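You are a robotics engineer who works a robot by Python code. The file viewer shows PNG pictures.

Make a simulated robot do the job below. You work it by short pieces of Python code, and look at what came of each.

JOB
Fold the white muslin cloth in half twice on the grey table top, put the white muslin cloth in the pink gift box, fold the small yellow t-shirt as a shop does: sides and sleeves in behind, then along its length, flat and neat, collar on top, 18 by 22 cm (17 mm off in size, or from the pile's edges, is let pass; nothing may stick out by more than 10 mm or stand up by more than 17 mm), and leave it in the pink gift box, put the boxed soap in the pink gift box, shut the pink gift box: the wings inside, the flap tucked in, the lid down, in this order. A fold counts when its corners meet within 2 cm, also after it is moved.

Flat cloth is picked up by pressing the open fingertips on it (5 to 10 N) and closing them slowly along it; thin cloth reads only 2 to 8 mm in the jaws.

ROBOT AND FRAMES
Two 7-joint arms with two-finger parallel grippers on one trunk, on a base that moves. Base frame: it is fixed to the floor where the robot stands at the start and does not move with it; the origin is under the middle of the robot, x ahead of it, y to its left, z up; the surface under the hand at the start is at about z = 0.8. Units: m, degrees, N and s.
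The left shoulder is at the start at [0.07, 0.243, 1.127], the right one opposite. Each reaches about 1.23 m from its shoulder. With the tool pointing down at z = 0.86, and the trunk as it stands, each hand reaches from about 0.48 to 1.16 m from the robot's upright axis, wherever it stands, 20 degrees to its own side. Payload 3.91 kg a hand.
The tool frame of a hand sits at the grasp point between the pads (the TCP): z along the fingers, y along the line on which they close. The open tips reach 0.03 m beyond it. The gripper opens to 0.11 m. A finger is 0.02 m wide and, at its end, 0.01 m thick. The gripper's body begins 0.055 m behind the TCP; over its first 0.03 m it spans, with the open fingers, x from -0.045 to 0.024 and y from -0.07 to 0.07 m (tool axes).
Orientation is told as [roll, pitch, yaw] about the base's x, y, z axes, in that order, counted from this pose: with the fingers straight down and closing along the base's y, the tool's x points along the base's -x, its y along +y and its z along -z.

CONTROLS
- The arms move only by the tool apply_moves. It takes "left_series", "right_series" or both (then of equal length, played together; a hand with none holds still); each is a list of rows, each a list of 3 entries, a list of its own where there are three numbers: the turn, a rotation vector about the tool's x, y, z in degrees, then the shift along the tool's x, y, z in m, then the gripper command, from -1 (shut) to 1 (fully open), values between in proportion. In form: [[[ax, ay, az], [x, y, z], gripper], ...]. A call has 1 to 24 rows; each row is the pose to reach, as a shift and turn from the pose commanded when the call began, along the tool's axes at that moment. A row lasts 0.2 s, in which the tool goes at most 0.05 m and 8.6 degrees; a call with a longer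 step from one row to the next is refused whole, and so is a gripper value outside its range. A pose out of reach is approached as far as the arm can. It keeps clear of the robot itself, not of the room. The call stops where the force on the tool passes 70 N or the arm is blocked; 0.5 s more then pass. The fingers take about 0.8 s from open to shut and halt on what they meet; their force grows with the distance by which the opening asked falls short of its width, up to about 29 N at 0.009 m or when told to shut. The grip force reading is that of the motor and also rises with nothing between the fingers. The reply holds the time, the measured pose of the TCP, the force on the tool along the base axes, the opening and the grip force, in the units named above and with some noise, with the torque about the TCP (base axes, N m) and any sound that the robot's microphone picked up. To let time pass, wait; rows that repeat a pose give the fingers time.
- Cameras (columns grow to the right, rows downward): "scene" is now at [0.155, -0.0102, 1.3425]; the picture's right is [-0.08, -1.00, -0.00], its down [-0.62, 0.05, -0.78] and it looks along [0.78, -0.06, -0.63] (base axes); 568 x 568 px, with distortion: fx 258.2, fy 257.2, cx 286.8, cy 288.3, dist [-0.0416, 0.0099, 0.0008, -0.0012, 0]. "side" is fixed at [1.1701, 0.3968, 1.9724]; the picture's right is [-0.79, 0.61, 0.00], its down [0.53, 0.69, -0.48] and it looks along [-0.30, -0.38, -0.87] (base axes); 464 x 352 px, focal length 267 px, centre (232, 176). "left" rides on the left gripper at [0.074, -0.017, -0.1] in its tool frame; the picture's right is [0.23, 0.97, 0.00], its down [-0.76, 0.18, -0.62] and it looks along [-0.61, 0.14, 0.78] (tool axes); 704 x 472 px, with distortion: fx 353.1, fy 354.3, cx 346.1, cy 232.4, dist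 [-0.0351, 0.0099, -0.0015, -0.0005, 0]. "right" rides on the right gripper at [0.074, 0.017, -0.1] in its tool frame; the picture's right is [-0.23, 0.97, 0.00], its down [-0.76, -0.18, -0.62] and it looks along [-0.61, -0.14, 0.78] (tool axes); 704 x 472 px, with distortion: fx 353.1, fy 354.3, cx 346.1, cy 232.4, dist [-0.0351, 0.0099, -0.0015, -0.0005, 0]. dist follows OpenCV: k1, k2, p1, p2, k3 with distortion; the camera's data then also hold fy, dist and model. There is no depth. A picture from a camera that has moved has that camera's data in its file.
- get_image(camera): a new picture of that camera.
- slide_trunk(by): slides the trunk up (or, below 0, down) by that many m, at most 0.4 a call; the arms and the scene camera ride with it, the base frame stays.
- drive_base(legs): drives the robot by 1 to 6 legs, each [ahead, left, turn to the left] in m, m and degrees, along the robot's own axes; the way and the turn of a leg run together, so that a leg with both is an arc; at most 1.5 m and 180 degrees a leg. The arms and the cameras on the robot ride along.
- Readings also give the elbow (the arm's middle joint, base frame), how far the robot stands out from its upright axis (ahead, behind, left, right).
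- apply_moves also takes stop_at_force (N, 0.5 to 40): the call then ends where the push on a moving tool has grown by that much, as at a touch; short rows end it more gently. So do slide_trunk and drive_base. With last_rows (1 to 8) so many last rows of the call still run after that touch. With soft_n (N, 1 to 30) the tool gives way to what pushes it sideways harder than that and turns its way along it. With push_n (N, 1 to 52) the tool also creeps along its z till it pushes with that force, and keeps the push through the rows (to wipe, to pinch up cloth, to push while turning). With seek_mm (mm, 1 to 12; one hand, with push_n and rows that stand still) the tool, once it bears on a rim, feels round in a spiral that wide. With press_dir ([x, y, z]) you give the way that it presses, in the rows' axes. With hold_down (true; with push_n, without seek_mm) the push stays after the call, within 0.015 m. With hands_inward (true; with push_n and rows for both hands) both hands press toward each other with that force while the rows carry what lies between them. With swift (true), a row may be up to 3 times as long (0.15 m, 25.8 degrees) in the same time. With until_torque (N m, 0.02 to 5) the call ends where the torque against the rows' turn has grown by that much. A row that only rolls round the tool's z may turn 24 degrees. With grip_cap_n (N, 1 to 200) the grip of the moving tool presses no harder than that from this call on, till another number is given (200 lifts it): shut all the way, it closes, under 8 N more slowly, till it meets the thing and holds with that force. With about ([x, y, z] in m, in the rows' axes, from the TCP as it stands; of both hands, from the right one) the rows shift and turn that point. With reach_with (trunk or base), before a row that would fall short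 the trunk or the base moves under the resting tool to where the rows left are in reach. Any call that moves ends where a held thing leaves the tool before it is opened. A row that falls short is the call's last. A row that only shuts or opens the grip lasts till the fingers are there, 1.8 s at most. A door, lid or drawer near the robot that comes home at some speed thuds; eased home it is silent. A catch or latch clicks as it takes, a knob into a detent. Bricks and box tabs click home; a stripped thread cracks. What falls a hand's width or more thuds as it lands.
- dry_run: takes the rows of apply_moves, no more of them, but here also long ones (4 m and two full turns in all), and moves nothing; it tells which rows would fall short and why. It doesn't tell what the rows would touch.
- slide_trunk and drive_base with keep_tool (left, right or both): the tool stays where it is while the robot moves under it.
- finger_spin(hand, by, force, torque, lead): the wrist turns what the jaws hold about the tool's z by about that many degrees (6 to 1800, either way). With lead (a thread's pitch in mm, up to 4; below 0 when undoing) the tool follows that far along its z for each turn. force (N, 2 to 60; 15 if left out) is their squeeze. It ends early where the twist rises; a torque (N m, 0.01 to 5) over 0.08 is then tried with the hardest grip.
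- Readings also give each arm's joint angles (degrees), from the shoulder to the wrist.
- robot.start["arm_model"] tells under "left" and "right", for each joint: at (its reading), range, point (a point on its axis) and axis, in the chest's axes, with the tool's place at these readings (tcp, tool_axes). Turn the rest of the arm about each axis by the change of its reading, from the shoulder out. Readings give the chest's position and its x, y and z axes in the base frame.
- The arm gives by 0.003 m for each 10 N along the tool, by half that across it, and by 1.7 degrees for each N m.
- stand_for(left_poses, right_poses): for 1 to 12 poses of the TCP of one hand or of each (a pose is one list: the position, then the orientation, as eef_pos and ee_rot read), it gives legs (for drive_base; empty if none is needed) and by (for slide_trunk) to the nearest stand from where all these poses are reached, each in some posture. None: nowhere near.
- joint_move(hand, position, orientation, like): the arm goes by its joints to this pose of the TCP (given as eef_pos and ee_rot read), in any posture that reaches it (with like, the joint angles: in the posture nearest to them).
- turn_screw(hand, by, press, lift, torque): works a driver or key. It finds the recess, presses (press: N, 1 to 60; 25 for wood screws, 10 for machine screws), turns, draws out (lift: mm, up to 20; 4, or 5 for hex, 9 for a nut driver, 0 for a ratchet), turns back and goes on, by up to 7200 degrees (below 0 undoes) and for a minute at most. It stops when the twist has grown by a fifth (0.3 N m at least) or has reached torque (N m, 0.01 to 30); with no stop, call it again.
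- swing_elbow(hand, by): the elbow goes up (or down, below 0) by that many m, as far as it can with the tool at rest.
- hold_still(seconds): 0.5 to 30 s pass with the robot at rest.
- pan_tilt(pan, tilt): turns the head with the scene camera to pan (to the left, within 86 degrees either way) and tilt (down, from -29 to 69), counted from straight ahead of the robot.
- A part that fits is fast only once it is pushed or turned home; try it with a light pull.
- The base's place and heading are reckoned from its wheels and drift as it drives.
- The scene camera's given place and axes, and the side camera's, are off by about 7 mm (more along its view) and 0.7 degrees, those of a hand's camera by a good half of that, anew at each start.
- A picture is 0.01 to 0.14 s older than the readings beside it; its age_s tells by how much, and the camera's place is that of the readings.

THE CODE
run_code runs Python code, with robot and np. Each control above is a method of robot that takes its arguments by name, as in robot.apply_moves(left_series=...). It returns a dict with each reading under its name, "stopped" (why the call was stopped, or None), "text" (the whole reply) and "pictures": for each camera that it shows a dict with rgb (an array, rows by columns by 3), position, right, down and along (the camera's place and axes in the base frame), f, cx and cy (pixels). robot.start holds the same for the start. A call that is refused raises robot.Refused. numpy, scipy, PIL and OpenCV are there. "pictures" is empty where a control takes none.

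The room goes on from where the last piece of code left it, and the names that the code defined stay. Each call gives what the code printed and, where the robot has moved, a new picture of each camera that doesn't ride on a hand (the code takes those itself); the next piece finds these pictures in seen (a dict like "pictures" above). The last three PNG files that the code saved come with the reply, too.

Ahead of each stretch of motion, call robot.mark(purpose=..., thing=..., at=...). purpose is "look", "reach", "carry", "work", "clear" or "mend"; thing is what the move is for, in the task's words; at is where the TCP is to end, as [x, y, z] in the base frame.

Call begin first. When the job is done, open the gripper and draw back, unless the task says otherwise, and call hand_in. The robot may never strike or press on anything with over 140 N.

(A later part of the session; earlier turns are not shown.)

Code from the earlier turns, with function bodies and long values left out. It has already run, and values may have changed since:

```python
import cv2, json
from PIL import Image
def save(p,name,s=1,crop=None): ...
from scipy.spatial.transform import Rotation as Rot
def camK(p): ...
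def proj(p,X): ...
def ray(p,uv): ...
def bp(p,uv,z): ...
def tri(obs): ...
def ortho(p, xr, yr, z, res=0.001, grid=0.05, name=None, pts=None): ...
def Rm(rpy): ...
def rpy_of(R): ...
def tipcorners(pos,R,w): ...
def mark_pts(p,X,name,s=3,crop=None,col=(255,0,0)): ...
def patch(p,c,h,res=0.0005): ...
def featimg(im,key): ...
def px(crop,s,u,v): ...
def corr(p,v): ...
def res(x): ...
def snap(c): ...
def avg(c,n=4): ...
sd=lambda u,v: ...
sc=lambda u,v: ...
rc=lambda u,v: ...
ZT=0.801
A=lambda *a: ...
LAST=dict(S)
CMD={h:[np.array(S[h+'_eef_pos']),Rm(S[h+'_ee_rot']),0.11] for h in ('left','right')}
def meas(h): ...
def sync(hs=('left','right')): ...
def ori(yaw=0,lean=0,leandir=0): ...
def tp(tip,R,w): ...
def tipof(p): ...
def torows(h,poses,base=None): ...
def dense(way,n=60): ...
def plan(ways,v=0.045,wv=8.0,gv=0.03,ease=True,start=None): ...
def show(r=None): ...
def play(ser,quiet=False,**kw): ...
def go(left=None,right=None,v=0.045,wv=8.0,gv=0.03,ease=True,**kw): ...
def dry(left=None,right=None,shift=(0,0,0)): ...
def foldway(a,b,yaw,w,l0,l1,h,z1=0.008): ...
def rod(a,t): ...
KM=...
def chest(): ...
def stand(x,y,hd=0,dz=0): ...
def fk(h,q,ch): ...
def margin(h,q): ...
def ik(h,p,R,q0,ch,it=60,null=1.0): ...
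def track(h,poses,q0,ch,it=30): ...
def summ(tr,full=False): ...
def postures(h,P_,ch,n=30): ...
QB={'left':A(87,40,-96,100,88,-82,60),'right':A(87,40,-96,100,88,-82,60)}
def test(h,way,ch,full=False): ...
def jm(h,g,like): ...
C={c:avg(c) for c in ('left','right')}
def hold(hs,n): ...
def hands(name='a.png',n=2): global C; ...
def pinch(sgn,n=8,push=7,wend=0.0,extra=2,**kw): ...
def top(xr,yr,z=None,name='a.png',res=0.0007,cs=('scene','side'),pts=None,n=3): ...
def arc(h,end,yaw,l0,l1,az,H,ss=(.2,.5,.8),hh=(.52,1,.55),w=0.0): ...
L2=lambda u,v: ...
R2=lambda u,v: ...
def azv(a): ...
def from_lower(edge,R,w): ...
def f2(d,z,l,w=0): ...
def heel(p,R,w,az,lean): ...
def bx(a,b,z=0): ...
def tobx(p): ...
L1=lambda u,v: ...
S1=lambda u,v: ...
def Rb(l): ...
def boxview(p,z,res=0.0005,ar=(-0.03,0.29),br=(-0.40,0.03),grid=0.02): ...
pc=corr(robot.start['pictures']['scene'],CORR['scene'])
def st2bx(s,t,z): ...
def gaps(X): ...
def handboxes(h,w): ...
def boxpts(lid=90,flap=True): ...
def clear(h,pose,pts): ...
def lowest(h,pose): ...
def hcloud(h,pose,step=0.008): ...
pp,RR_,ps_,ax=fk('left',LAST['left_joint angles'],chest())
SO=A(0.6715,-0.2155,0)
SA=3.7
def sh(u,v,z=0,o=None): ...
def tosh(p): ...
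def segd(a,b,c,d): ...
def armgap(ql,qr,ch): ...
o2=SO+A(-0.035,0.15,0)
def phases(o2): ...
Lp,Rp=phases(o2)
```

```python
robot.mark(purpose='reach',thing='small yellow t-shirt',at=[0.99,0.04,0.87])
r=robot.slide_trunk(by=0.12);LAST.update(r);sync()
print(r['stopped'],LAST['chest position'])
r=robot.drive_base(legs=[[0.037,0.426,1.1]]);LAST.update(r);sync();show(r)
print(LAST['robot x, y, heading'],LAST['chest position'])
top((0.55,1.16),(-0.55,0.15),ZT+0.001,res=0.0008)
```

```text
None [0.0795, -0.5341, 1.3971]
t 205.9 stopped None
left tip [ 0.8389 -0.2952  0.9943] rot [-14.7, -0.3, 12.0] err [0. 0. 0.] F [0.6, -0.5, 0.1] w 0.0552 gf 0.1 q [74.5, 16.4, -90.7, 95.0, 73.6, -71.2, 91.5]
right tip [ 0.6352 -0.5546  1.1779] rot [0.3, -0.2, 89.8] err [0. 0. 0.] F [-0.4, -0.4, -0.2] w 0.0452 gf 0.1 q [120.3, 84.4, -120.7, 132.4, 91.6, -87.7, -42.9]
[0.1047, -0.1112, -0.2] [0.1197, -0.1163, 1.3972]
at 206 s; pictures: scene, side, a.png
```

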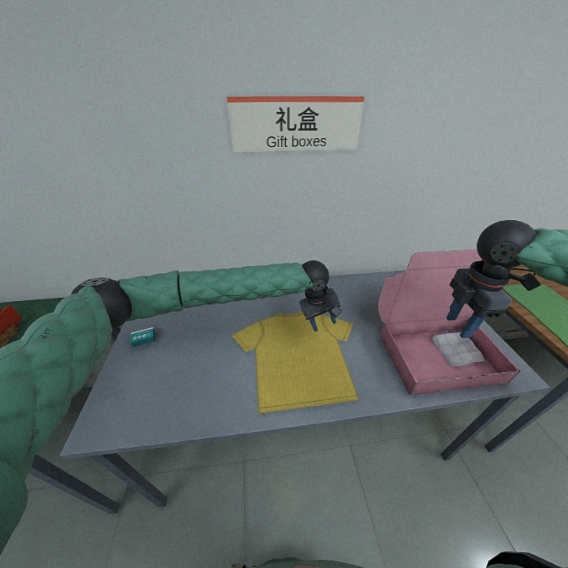

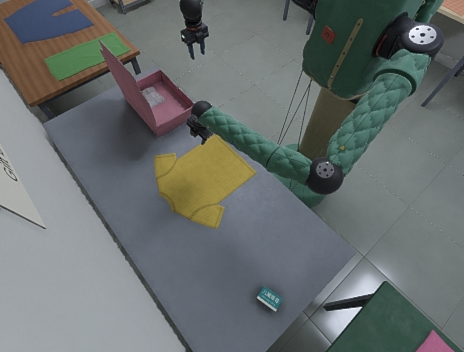

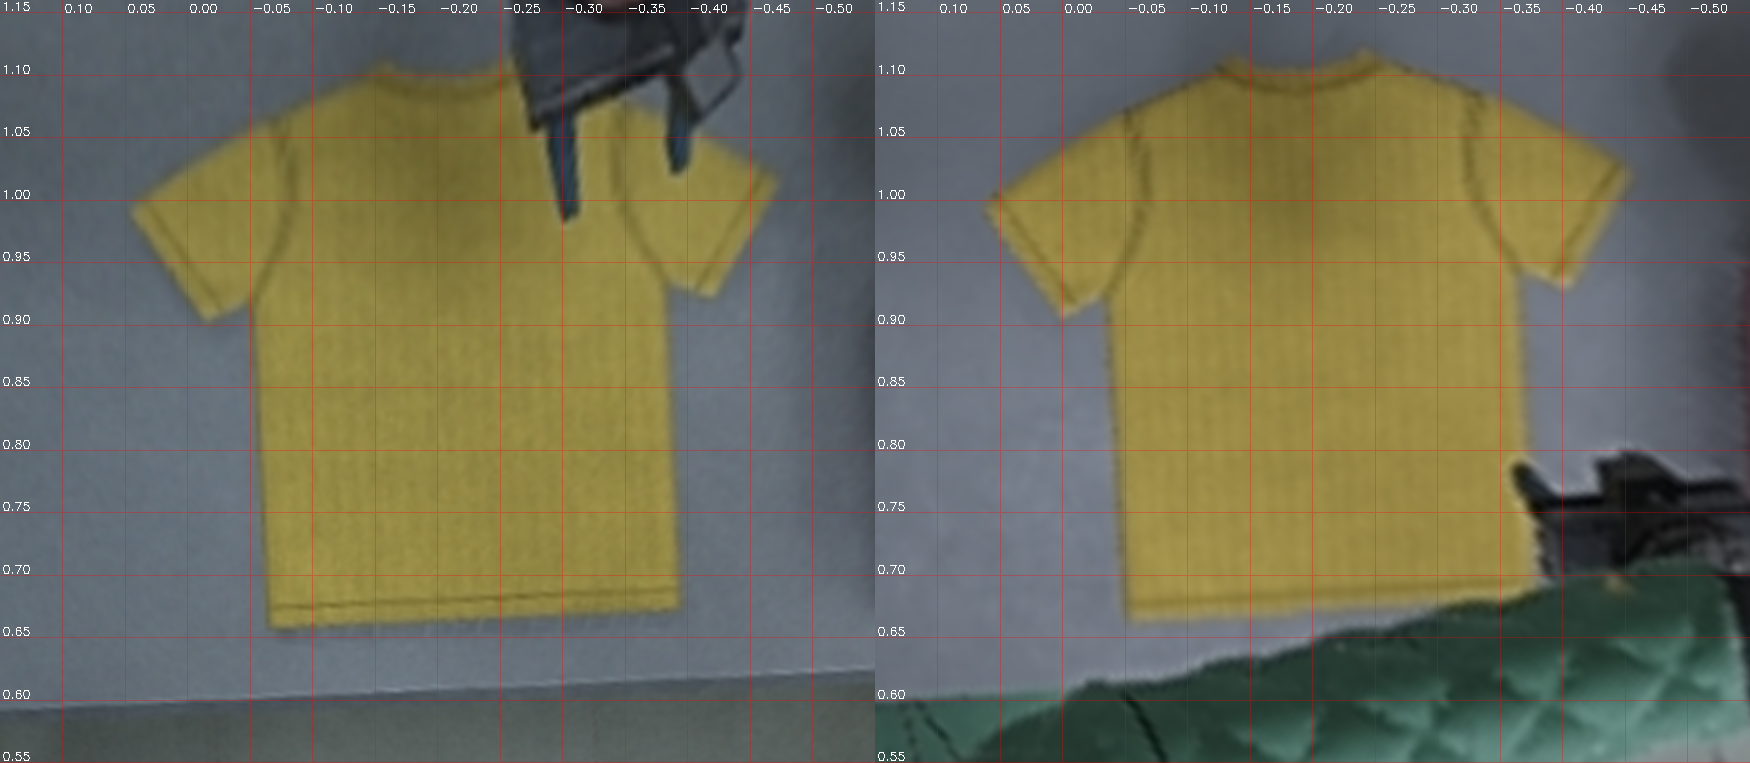

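```python
SO=A(0.6645,-0.230,0);SA=3.2
SIDE_OFF=A(-0.005,-0.016,0)
def side(n=4):
    p=dict(avg('side',n));p['position']=np.array(p['position'])+SIDE_OFF;return p
def shview(p,z=0.002,res=0.0008,ur=(-0.06,0.50),vr=(-0.30,0.30),grid=0.05):
    q=dict(p);Rz=Rot.from_euler('z',-SA,degrees=True).as_matrix()
    q['position']=Rz@(np.array(p['position'])-SO)
    for k in ('right','down','along'): q[k]=Rz@np.array(p[k])
    return ortho(q,ur,vr,ZT+z,res=res,grid=grid)
V=ori(SA);W0=0.032
gl=tp(sh(.336,.232,0.045),V,W0);gr=tp(sh(.016,.142,0.045),V,W0)
wl=[tp(A(0.93,-0.08,0.94),ori(SA+4,6,100),0.04),gl];wr=[tp(A(0.665,-0.29,1.0),ori(45),0.04),gr]
ser=plan({'left':wl,'right':wr},v=0.048,wv=8.3)
ch=chest();tl=track('left',ser['left'],LAST['left_joint angles'],ch);tr=track('right',ser['right'],LAST['right_joint angles'],ch)
print(summ(tl),summ(tr),[round(armgap(a[0],b[0],ch),2) for a,b in zip(tl,tr)])
robot.mark(purpose='reach',thing='small yellow t-shirt',at=[float(v) for v in gl[0]])
play(ser)
hands('a.png',4)
Image.fromarray(np.hstack([shview(C['left'],res=0.0003,ur=(0.27,0.45),vr=(0.12,0.32),grid=0.01),shview(C['right'],res=0.0003,ur=(-0.05,0.13),vr=(0.04,0.24),grid=0.01)])).save('b.png')
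```

```text
maxerr 0.000 minmargin 38 maxerr 0.000 minmargin 11 [np.float64(0.36), np.float64(0.36), np.float64(0.35), np.float64(0.35), np.float64(0.35), np.float64(0.35), np.float64(0.34), np.float64(0.34), np.float64(0.34), np.float64(0.34), np.float64(0.33), np.float64(0.32), np.float64(0.3), np.float64(0.3)]
t 210.2 stopped None
left tip [0.9874 0.0219 0.8456] rot [-0.3, 0.0, 3.1] err [ 0.4  1.7 -0.4] F [-0.1, -0.2, 0.0] w 0.032 gf 0.1 q [71.7, 29.0, -96.2, 76.0, 77.2, -71.1, 53.4]
right tip [ 0.673  -0.0854  0.846 ] rot [-0.1, 0.1, 3.4] err [ 0.5  2.  -0. ] F [-0.1, 0.1, -0.2] w 0.032 gf 0.2 q [79.2, 23.4, -116.4, 112.4, 66.8, -66.6, 92.6]
left joints allow a turn about the tool's z of: [220.0, -120.0] | right joints allow a turn about the tool's z of: [130.0, -270.0]
at 210 s; pictures: scene, side, a.png, b.png
```

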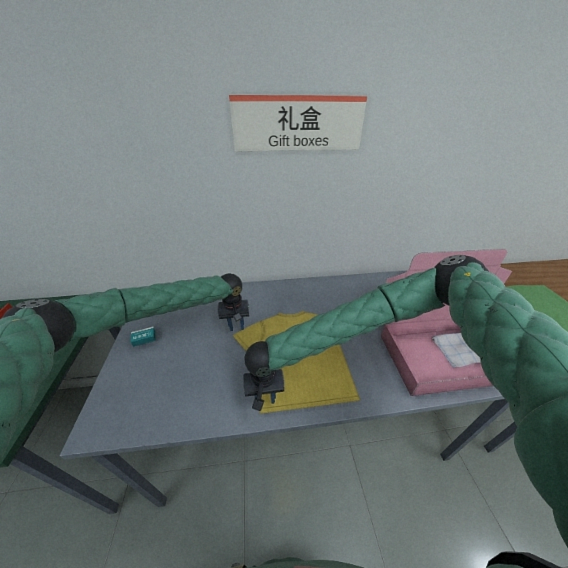

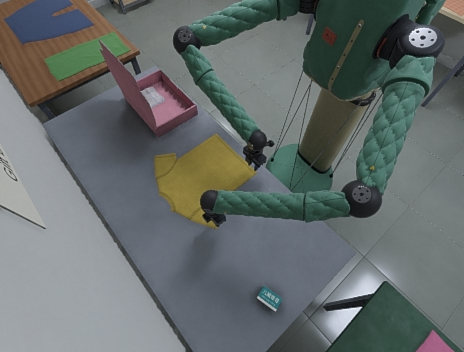

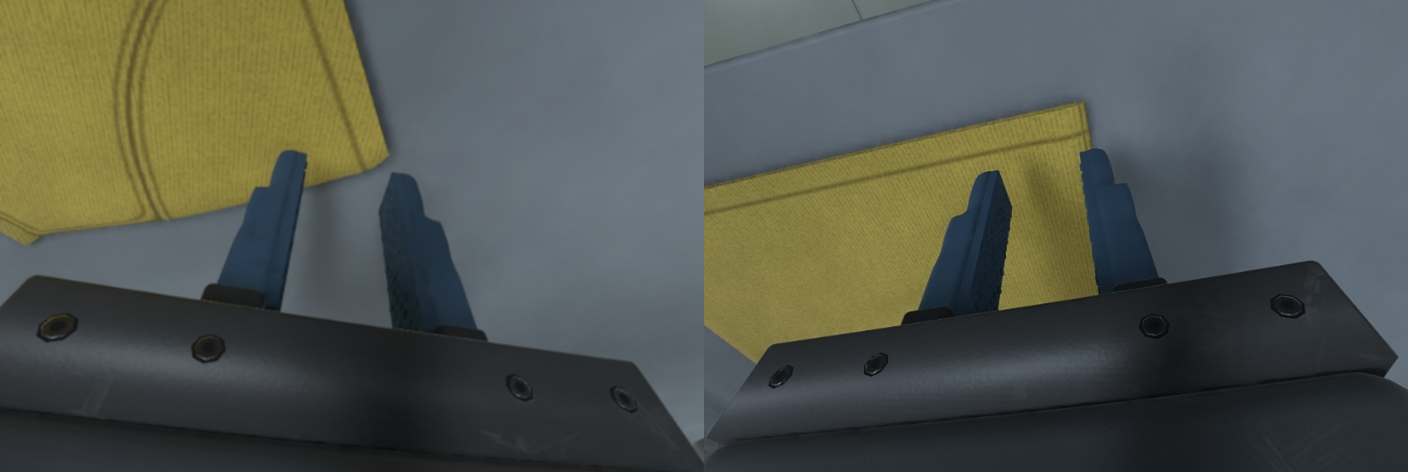

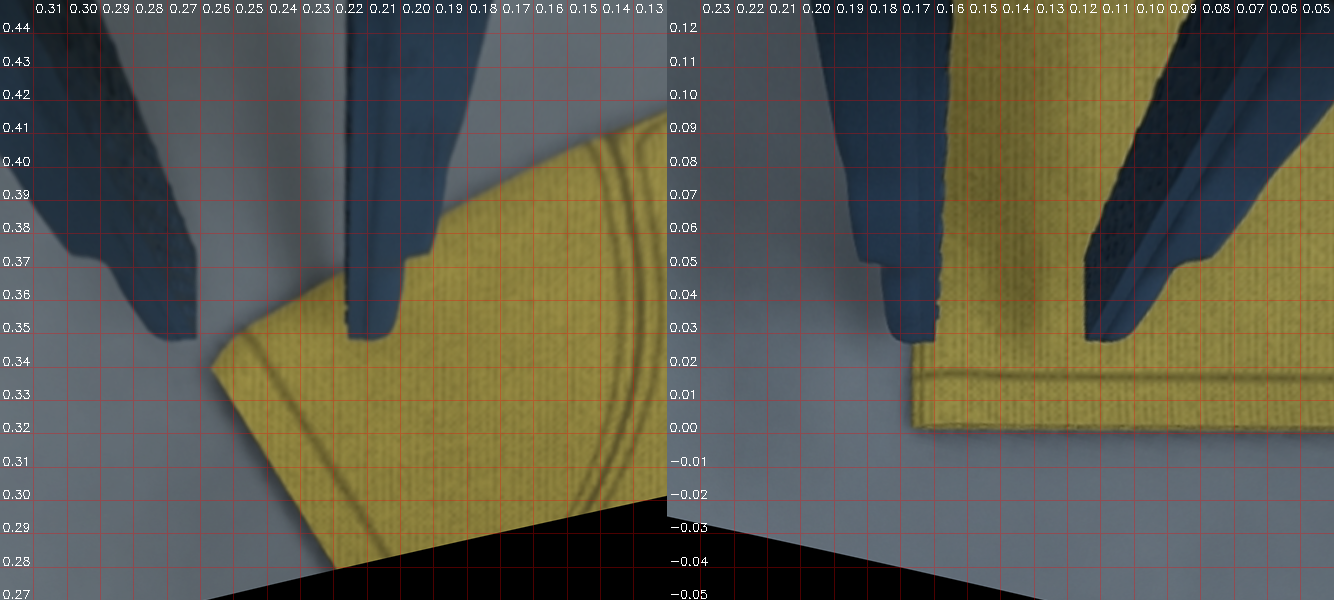

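```python
W0=0.030
go(left=[tp(sh(.338,.2305,0.004),V,W0)],right=[tp(sh(.014,.1445,0.004),V,W0)],v=0.018,quiet=True)
r=play(hold(['left','right'],5),push_n=7,grip_cap_n=12);sync()
dn=-azv(SA+90)
r=pinch({'left':dn,'right':dn},n=7,push=7,extra=2)
La=avg('left',2);Ra=avg('right',2)
go(left=[tp(tipof(CMD['left'])+A(0,0,0.02),V,0)],right=[tp(tipof(CMD['right'])+A(0,0,0.015),V,0)],v=0.015)
hands('a.png',3)
Image.fromarray(np.hstack([mark_pts(q,None,None,3,(230,60,480,260)) for q in (La,Ra)])).save('b.png')
print(tosh(tipof(CMD['left'])),tosh(tipof(CMD['right'])))
```

```text
t 212.6 stopped None
left tip [0.9895 0.0201 0.8024] rot [-0.2, 0.1, 3.1] err [ 0.4  1.2 -2.6] F [0.0, 1.9, 8.6] w 0.0292 gf 0.2 q [69.4, 26.9, -97.0, 71.5, 76.7, -68.6, 51.7]
right tip [ 0.6707 -0.0831  0.8024] rot [-0.4, 0.2, 3.4] err [ 0.4  2.  -2.6] F [-0.9, -1.1, 7.7] w 0.0292 gf 0.2 q [76.2, 22.1, -117.8, 108.9, 64.7, -64.8, 92.3]
left joints allow a turn about the tool's z of: [220.0, -120.0] | right joints allow a turn about the tool's z of: [150.0, -270.0]
t 215.2 stopped None
left tip [0.9906 0.0064 0.8025] rot [-0.2, -0.2, 3.0] err [ 0.2 -0.2  0.1] F [0.9, 1.3, 7.8] w 0.0032 gf 13.7 q [69.3, 25.9, -96.8, 71.2, 76.2, -68.7, 52.3]
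right tip [ 0.6719 -0.0968  0.8026] rot [-0.3, 0.2, 3.2] err [ 0.4 -0.2  0.2] F [0.8, 0.9, 8.3] w 0.0024 gf 13.0 q [76.3, 23.6, -117.9, 109.6, 64.3, -64.5, 91.7]
left joints allow a turn about the tool's z of: [220.0, -120.0] | right joints allow a turn about the tool's z of: [150.0, -270.0]
t 216.2 stopped None
left tip [0.9904 0.0066 0.8194] rot [-0.3, 0.0, 3.0] err [-0.2  0.4 -3.1] F [0.4, 0.0, 0.0] w 0.0032 gf 13.0 q [70.1, 26.7, -96.2, 72.9, 76.4, -70.0, 52.8]
right tip [ 0.6713 -0.097   0.8151] rot [0.1, -0.3, 3.2] err [-0.8 -0.3 -2.5] F [-0.2, 0.0, -0.2] w 0.0024 gf 12.2 q [76.9, 24.2, -117.3, 111.1, 63.9, -65.1, 92.4]
left joints allow a turn about the tool's z of: [220.0, -120.0] | right joints allow a turn about the tool's z of: [150.0, -270.0]
[0.33879783 0.21782835 0.02150037] [0.01483018 0.13261626 0.01660059]
at 216 s; pictures: scene, side, a.png, b.png
```

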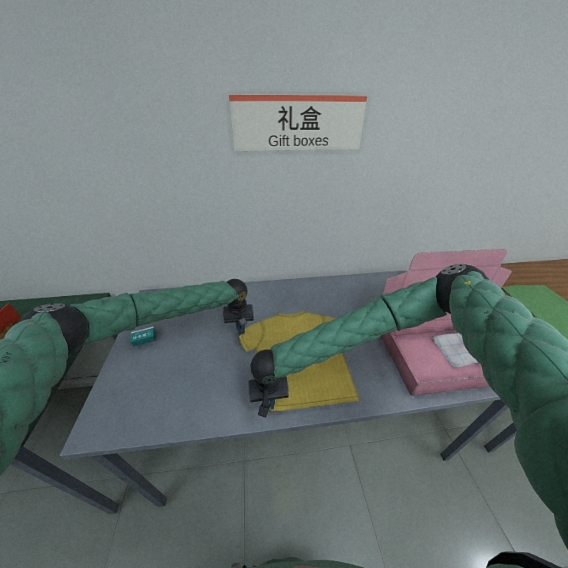

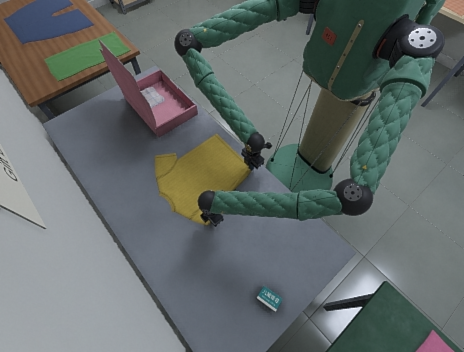

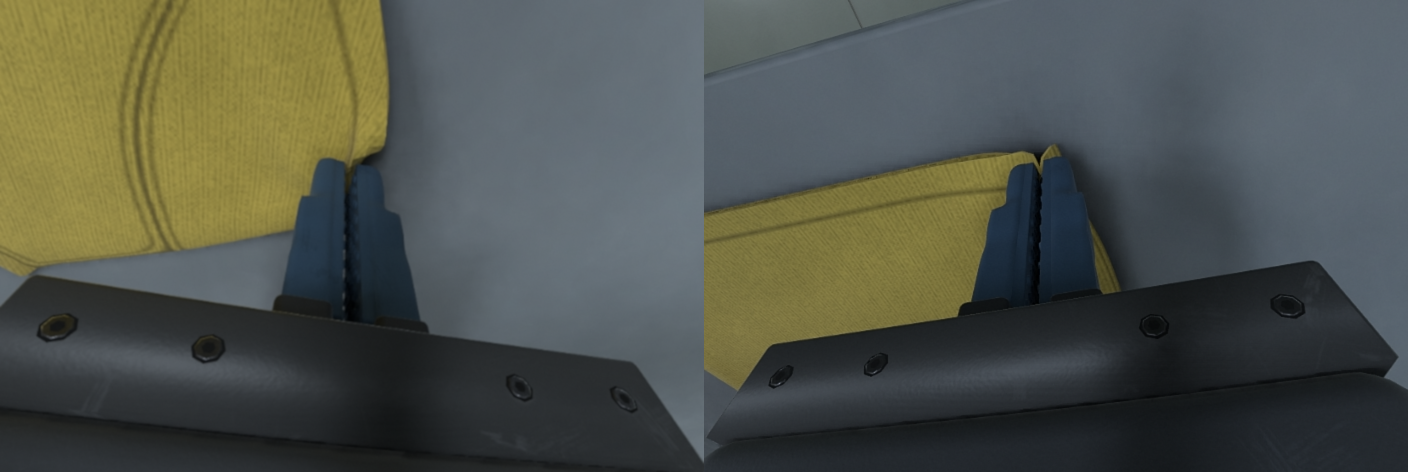

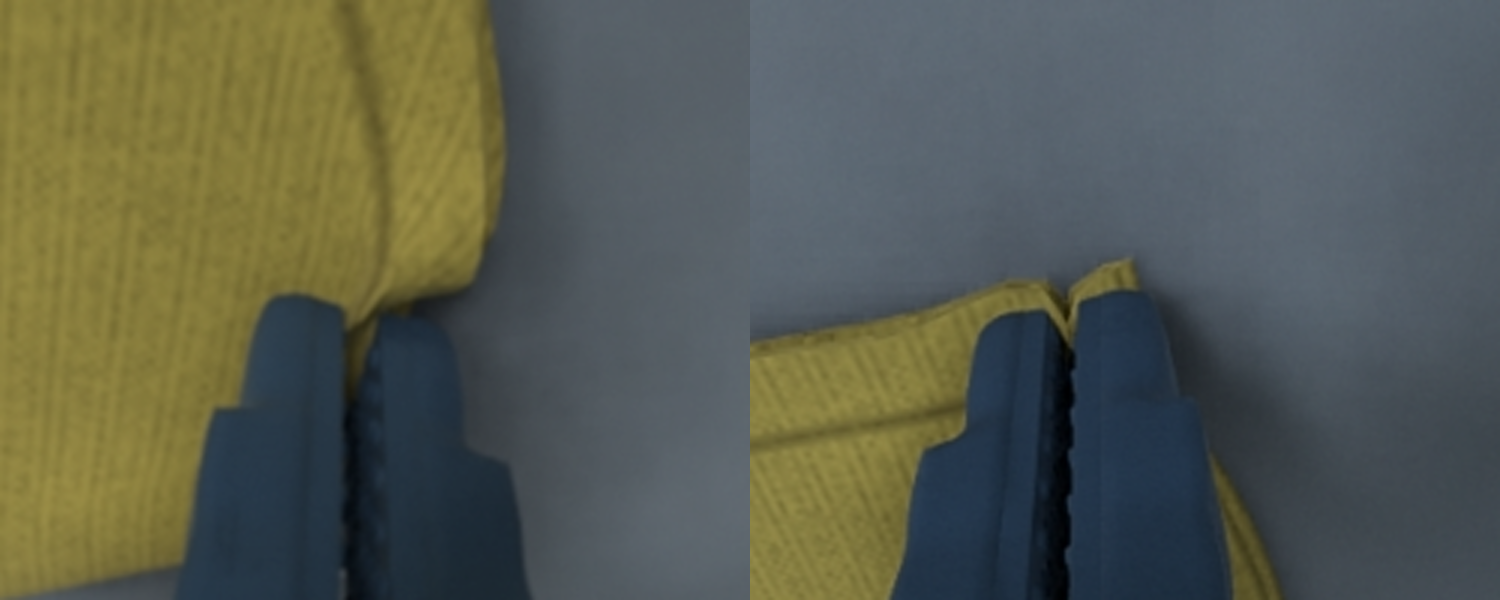

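```python
dv=azv(SA+90)*0.155-azv(SA)*0.035
gl=tp(sh(.3395,.217,0.014)+dv,V,0);gr=tp(sh(.0135,.131,0.012)+dv,V,0)
robot.mark(purpose='carry',thing='small yellow t-shirt',at=[float(v) for v in gl[0]])
go(left=[gl],right=[gr],v=0.02)
SO=SO+dv
C['scene']=avg('scene',4);C['side']=side();hands('b.png',3)
Image.fromarray(np.hstack([shview(C[c]) for c in ('scene','side')])).save('a.png')
```

```text
t 218.6 stopped None
left tip [0.9476 0.1587 0.8114] rot [-0.1, 0.1, 3.3] err [-0.2  0.4 -3.6] F [-0.2, 0.1, 0.2] w 0.0032 gf 13.6 q [68.9, 40.5, -96.5, 81.4, 75.8, -67.6, 48.2]
right tip [0.6268 0.0539 0.8096] rot [0.1, -0.3, 3.2] err [-0.5 -0.6 -3.4] F [0.1, -0.1, -0.2] w 0.0024 gf 12.0 q [73.1, 9.2, -114.5, 104.6, 64.5, -69.3, 100.4]
left joints allow a turn about the tool's z of: [220.0, -130.0] | right joints allow a turn about the tool's z of: [130.0, -280.0]
at 219 s; pictures: scene, side, b.png, a.png
```

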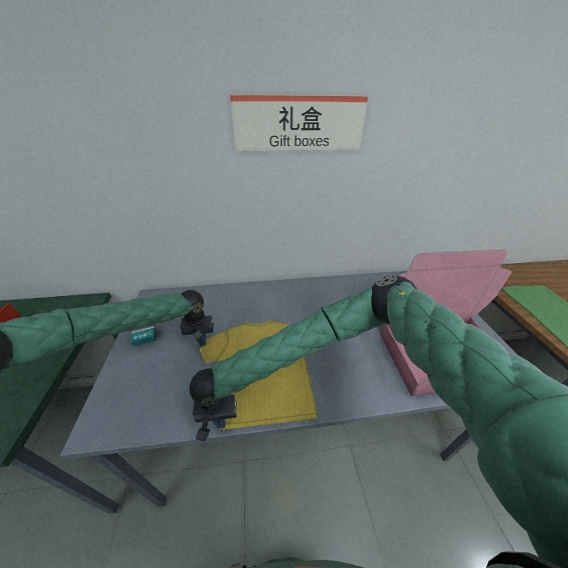

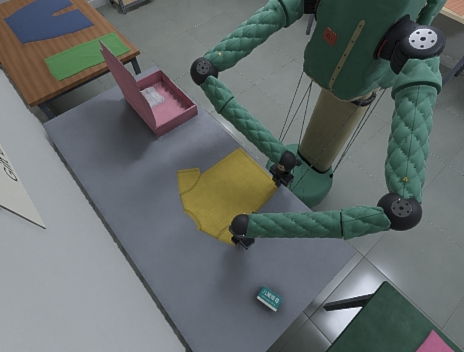

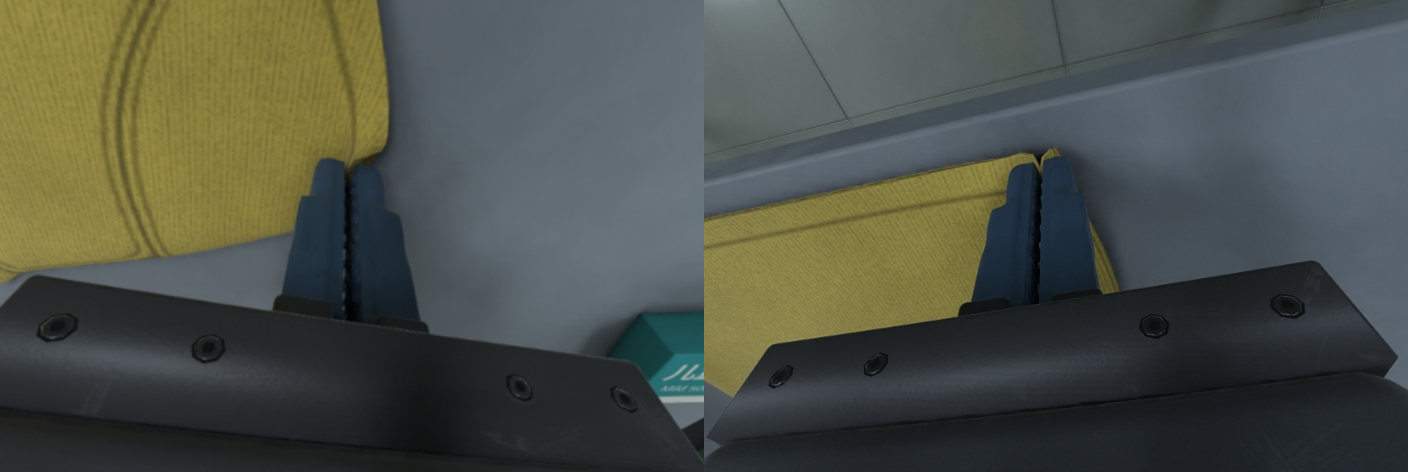

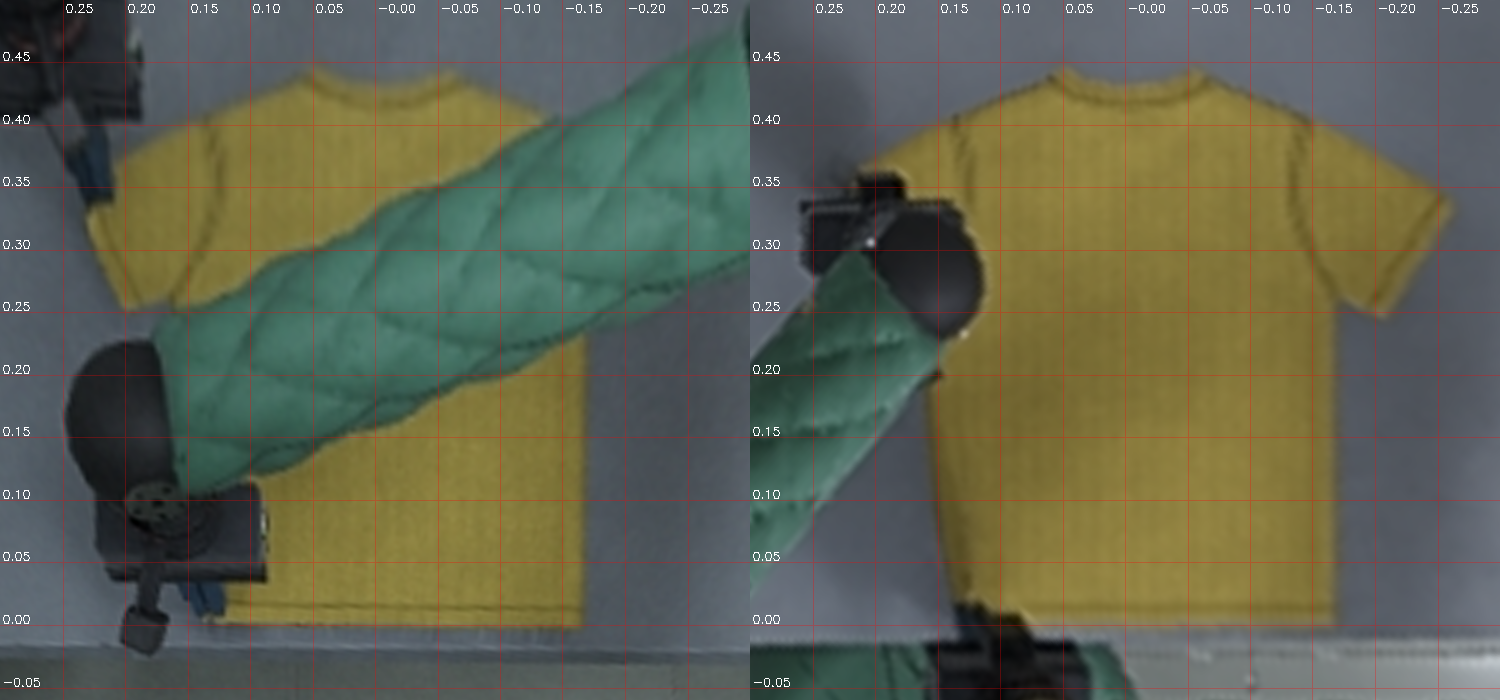

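```python
sync();SO=SO-azv(SA+90)*0.0015
def Rl(l,s=-1): return ori(SA,l,SA+90*s)
wl=[tp(sh(.340,.175,0.075),V,0),tp(sh(.3405,.105,0.122),Rl(8),0),tp(sh(.3405,.045,0.098),Rl(20),0)]
wr=[tp(sh(.0125,.118,0.034),V,0),tp(sh(.012,.092,0.05),Rl(10),0),tp(sh(.012,.072,0.042),Rl(24),0)]
robot.mark(purpose='work',thing='small yellow t-shirt',at=[float(v) for v in sh(.34,-.055,0.035)])
go(left=wl,right=wr,v=0.022,wv=5)
C['scene']=avg('scene',4);C['side']=side();hands('b.png',3)
Image.fromarray(np.hstack([shview(C[c]) for c in ('scene','side')])).save('a.png')
```

```text
t 222.2 stopped None
left tip [ 0.9584 -0.0144  0.8987] rot [20.1, 0.1, 3.3] err [-0.   0.3 -0.3] F [-0.1, -0.2, 0.2] w 0.003 gf 13.6 q [77.9, 21.9, -102.7, 78.7, 72.5, -89.0, 64.8]
right tip [ 0.6289 -0.0055  0.8428] rot [24.1, 0.2, 3.2] err [ 0.1  0.6 -0.2] F [-0.5, -0.3, 0.3] w 0.0022 gf 11.9 q [70.2, 26.8, -110.4, 115.2, 58.1, -48.6, 93.7]
left joints allow a turn about the tool's z of: [230.0, -110.0] | right joints allow a turn about the tool's z of: [140.0, -310.0]
at 223 s; pictures: scene, side, b.png, a.png
```

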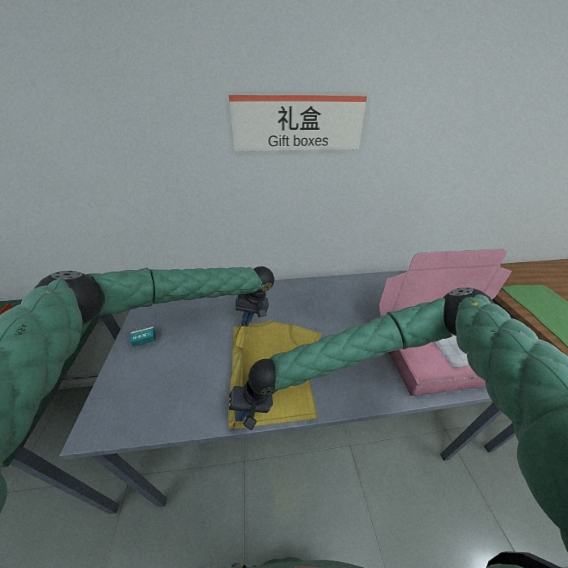

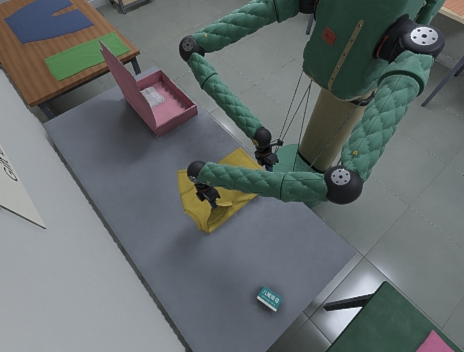

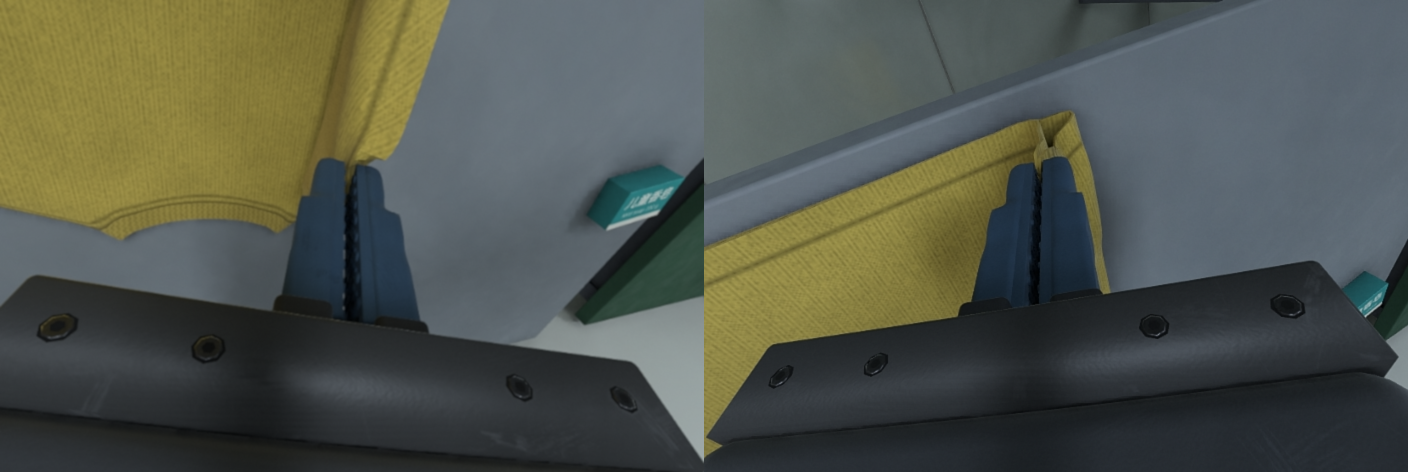

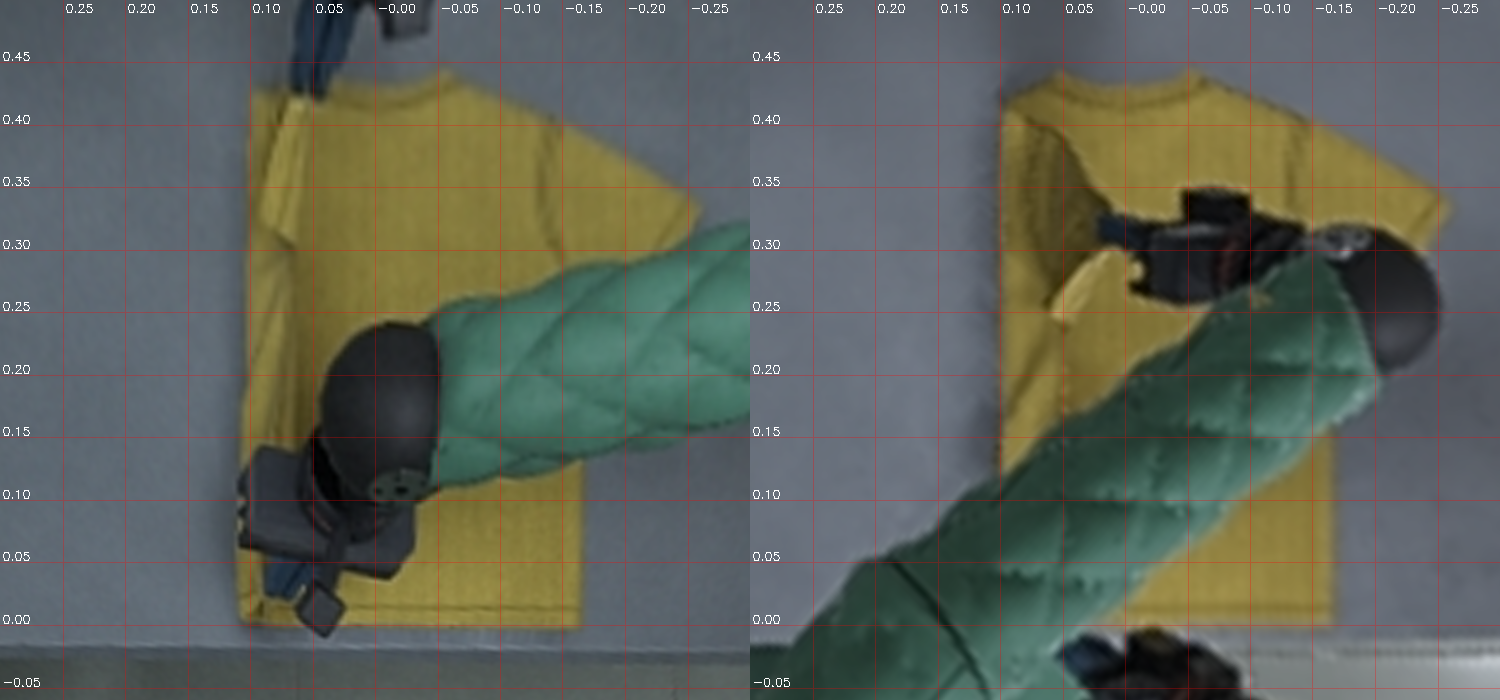

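```python
mark_pts(C['right'],None,'a.png',6,(270,80,440,300))
Image.fromarray(np.hstack([mark_pts(C['scene'],None,None,7,(205,295,305,440)),cv2.resize(mark_pts(C['side'],None,None,9,(170,150,280,245)),(1175,1015))])).save('b.png')
```

```text
at 223 s; pictures: a.png, b.png
```

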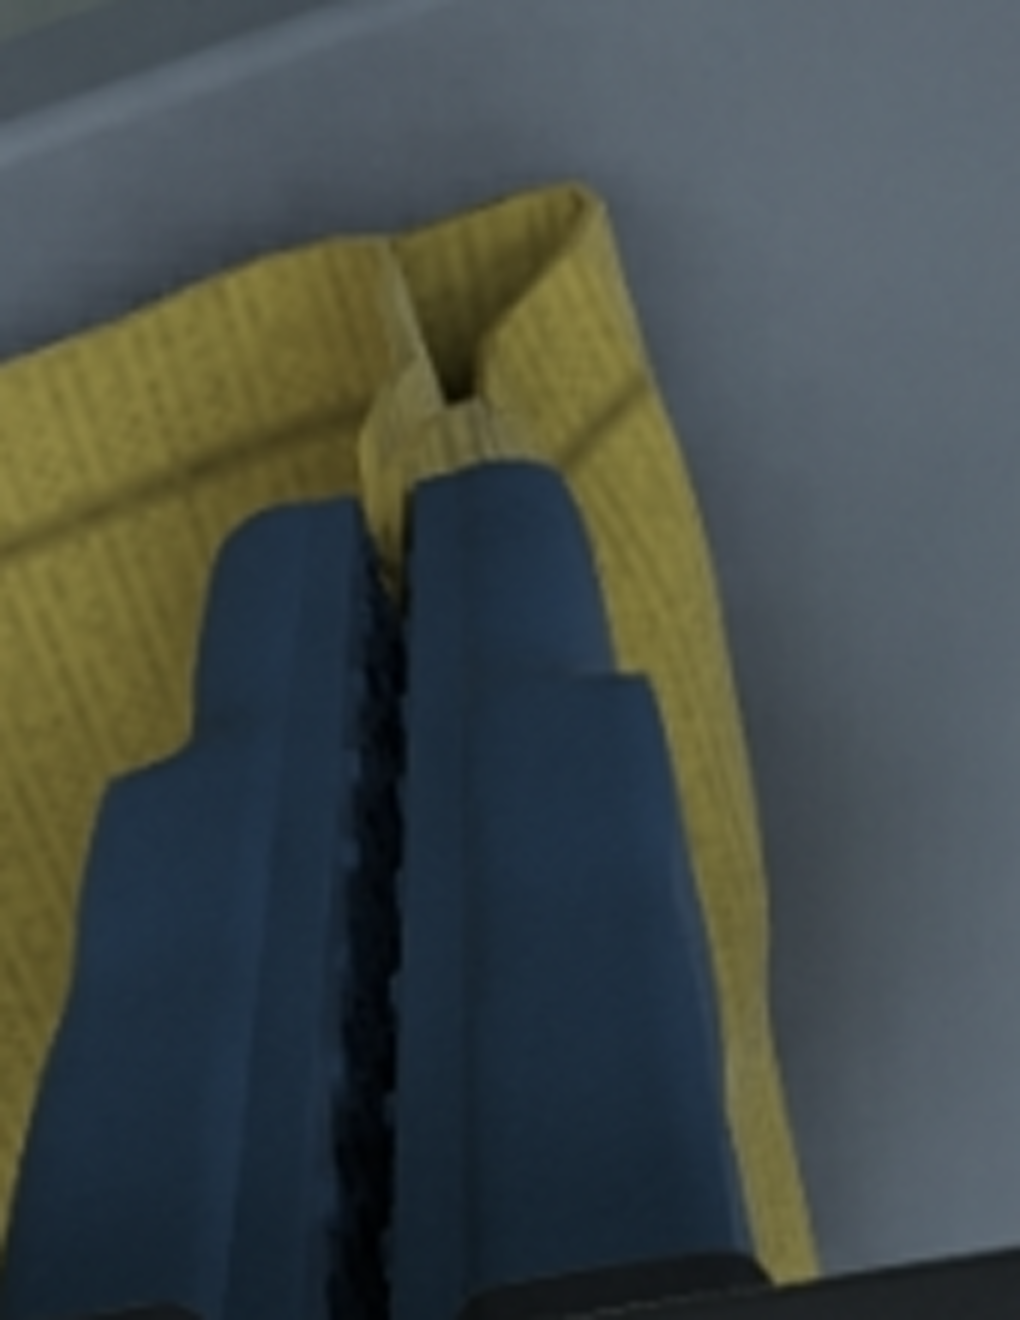

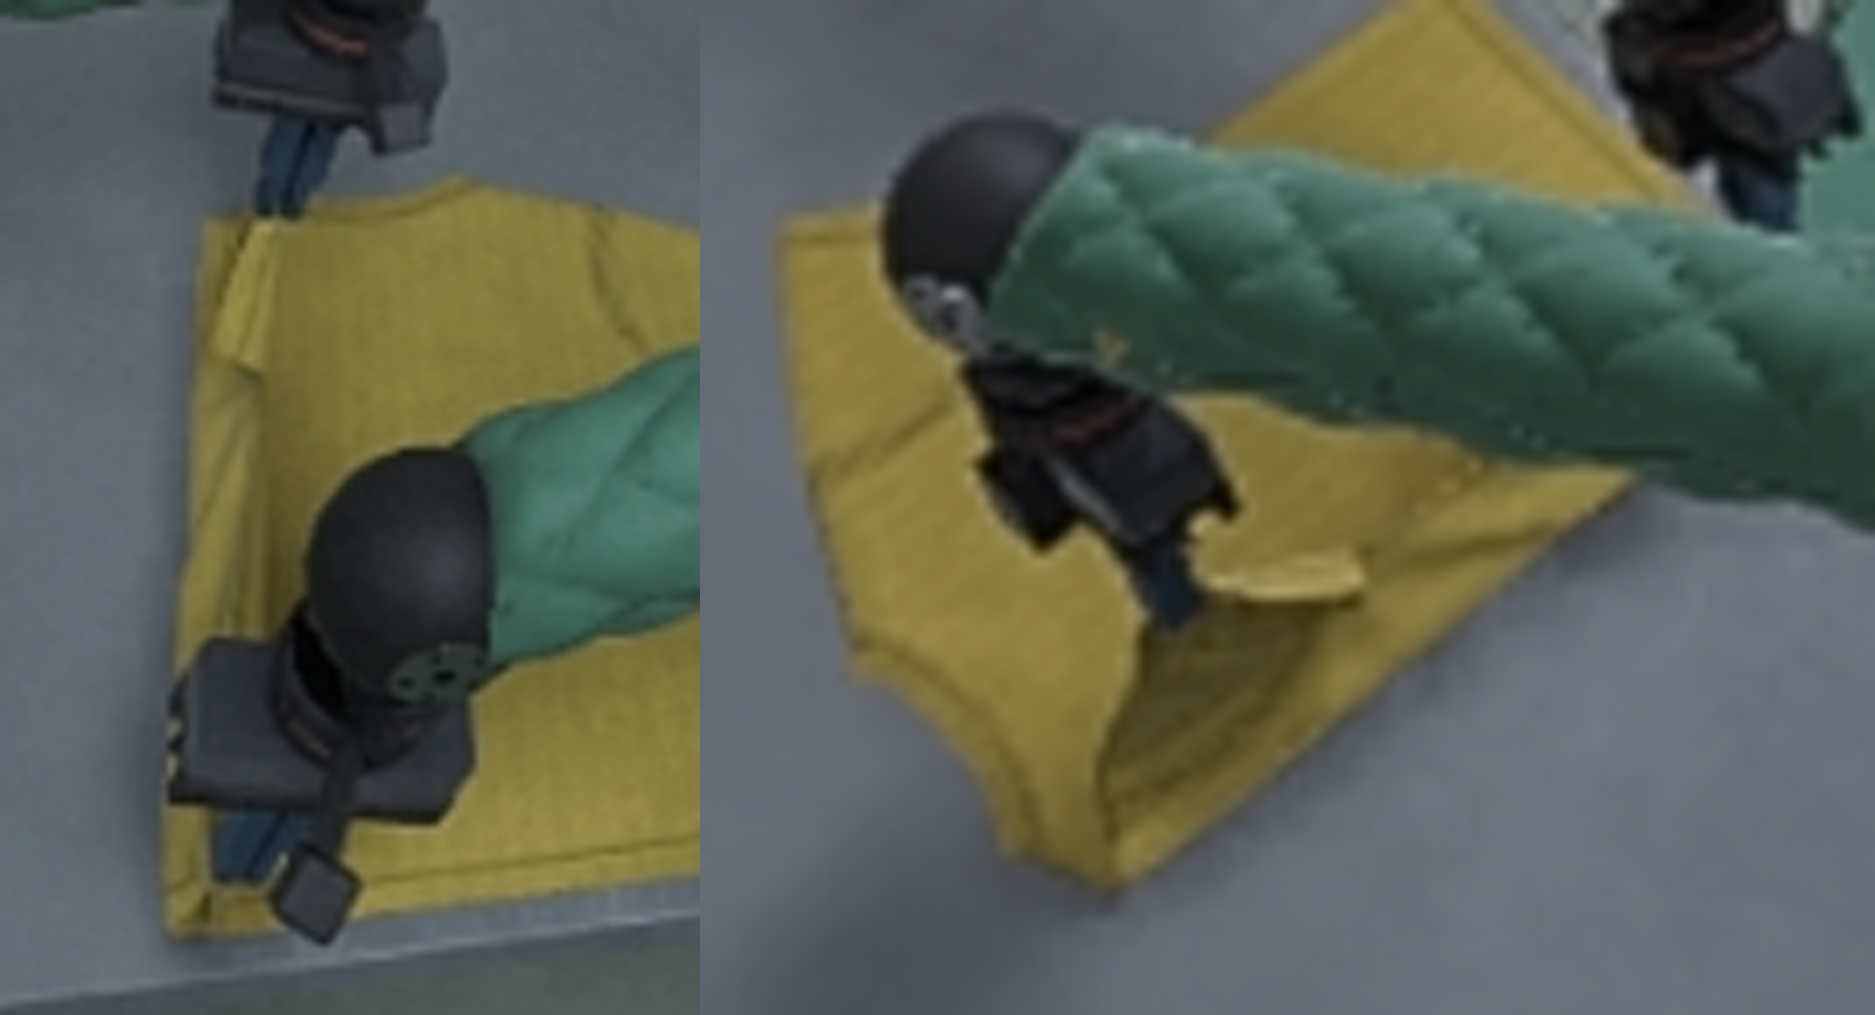

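```python
wl=[tp(sh(.3405,.008,0.068),Rl(28),0),tp(sh(.3405,-.028,0.034),Rl(35),0)]
wr=[tp(sh(.012,.047,0.047),Rl(34),0),tp(sh(.012,.024,0.028),Rl(42),0)]
go(left=wl,right=wr,v=0.018,wv=5)
C['scene']=avg('scene',4);C['side']=side();hands('b.png',3)
k4=dict(z=0.006,res=0.0006,ur=(-0.04,0.48),vr=(-0.28,0.16),grid=0.02)
Image.fromarray(np.hstack([shview(C[c],**k4) for c in ('scene','side')])).save('a.png')
```

```text
t 225.1 stopped None
left tip [ 0.9624 -0.0877  0.8343] rot [35.0, -0.1, 3.3] err [-0.2 -0.1 -0.7] F [0.2, -0.1, 0.3] w 0.003 gf 12.9 q [73.9, 6.6, -108.0, 61.9, 68.6, -96.4, 65.5]
right tip [ 0.6322 -0.0537  0.829 ] rot [42.0, 0.2, 3.2] err [0.7 0.4 0. ] F [-0.5, -0.5, 0.5] w 0.0022 gf 11.7 q [65.8, 37.3, -110.7, 114.9, 62.8, -27.0, 79.0]
left joints allow a turn about the tool's z of: [230.0, -110.0] | right joints allow a turn about the tool's z of: [110.0, -360.0]
at 225 s; pictures: scene, side, b.png, a.png
```

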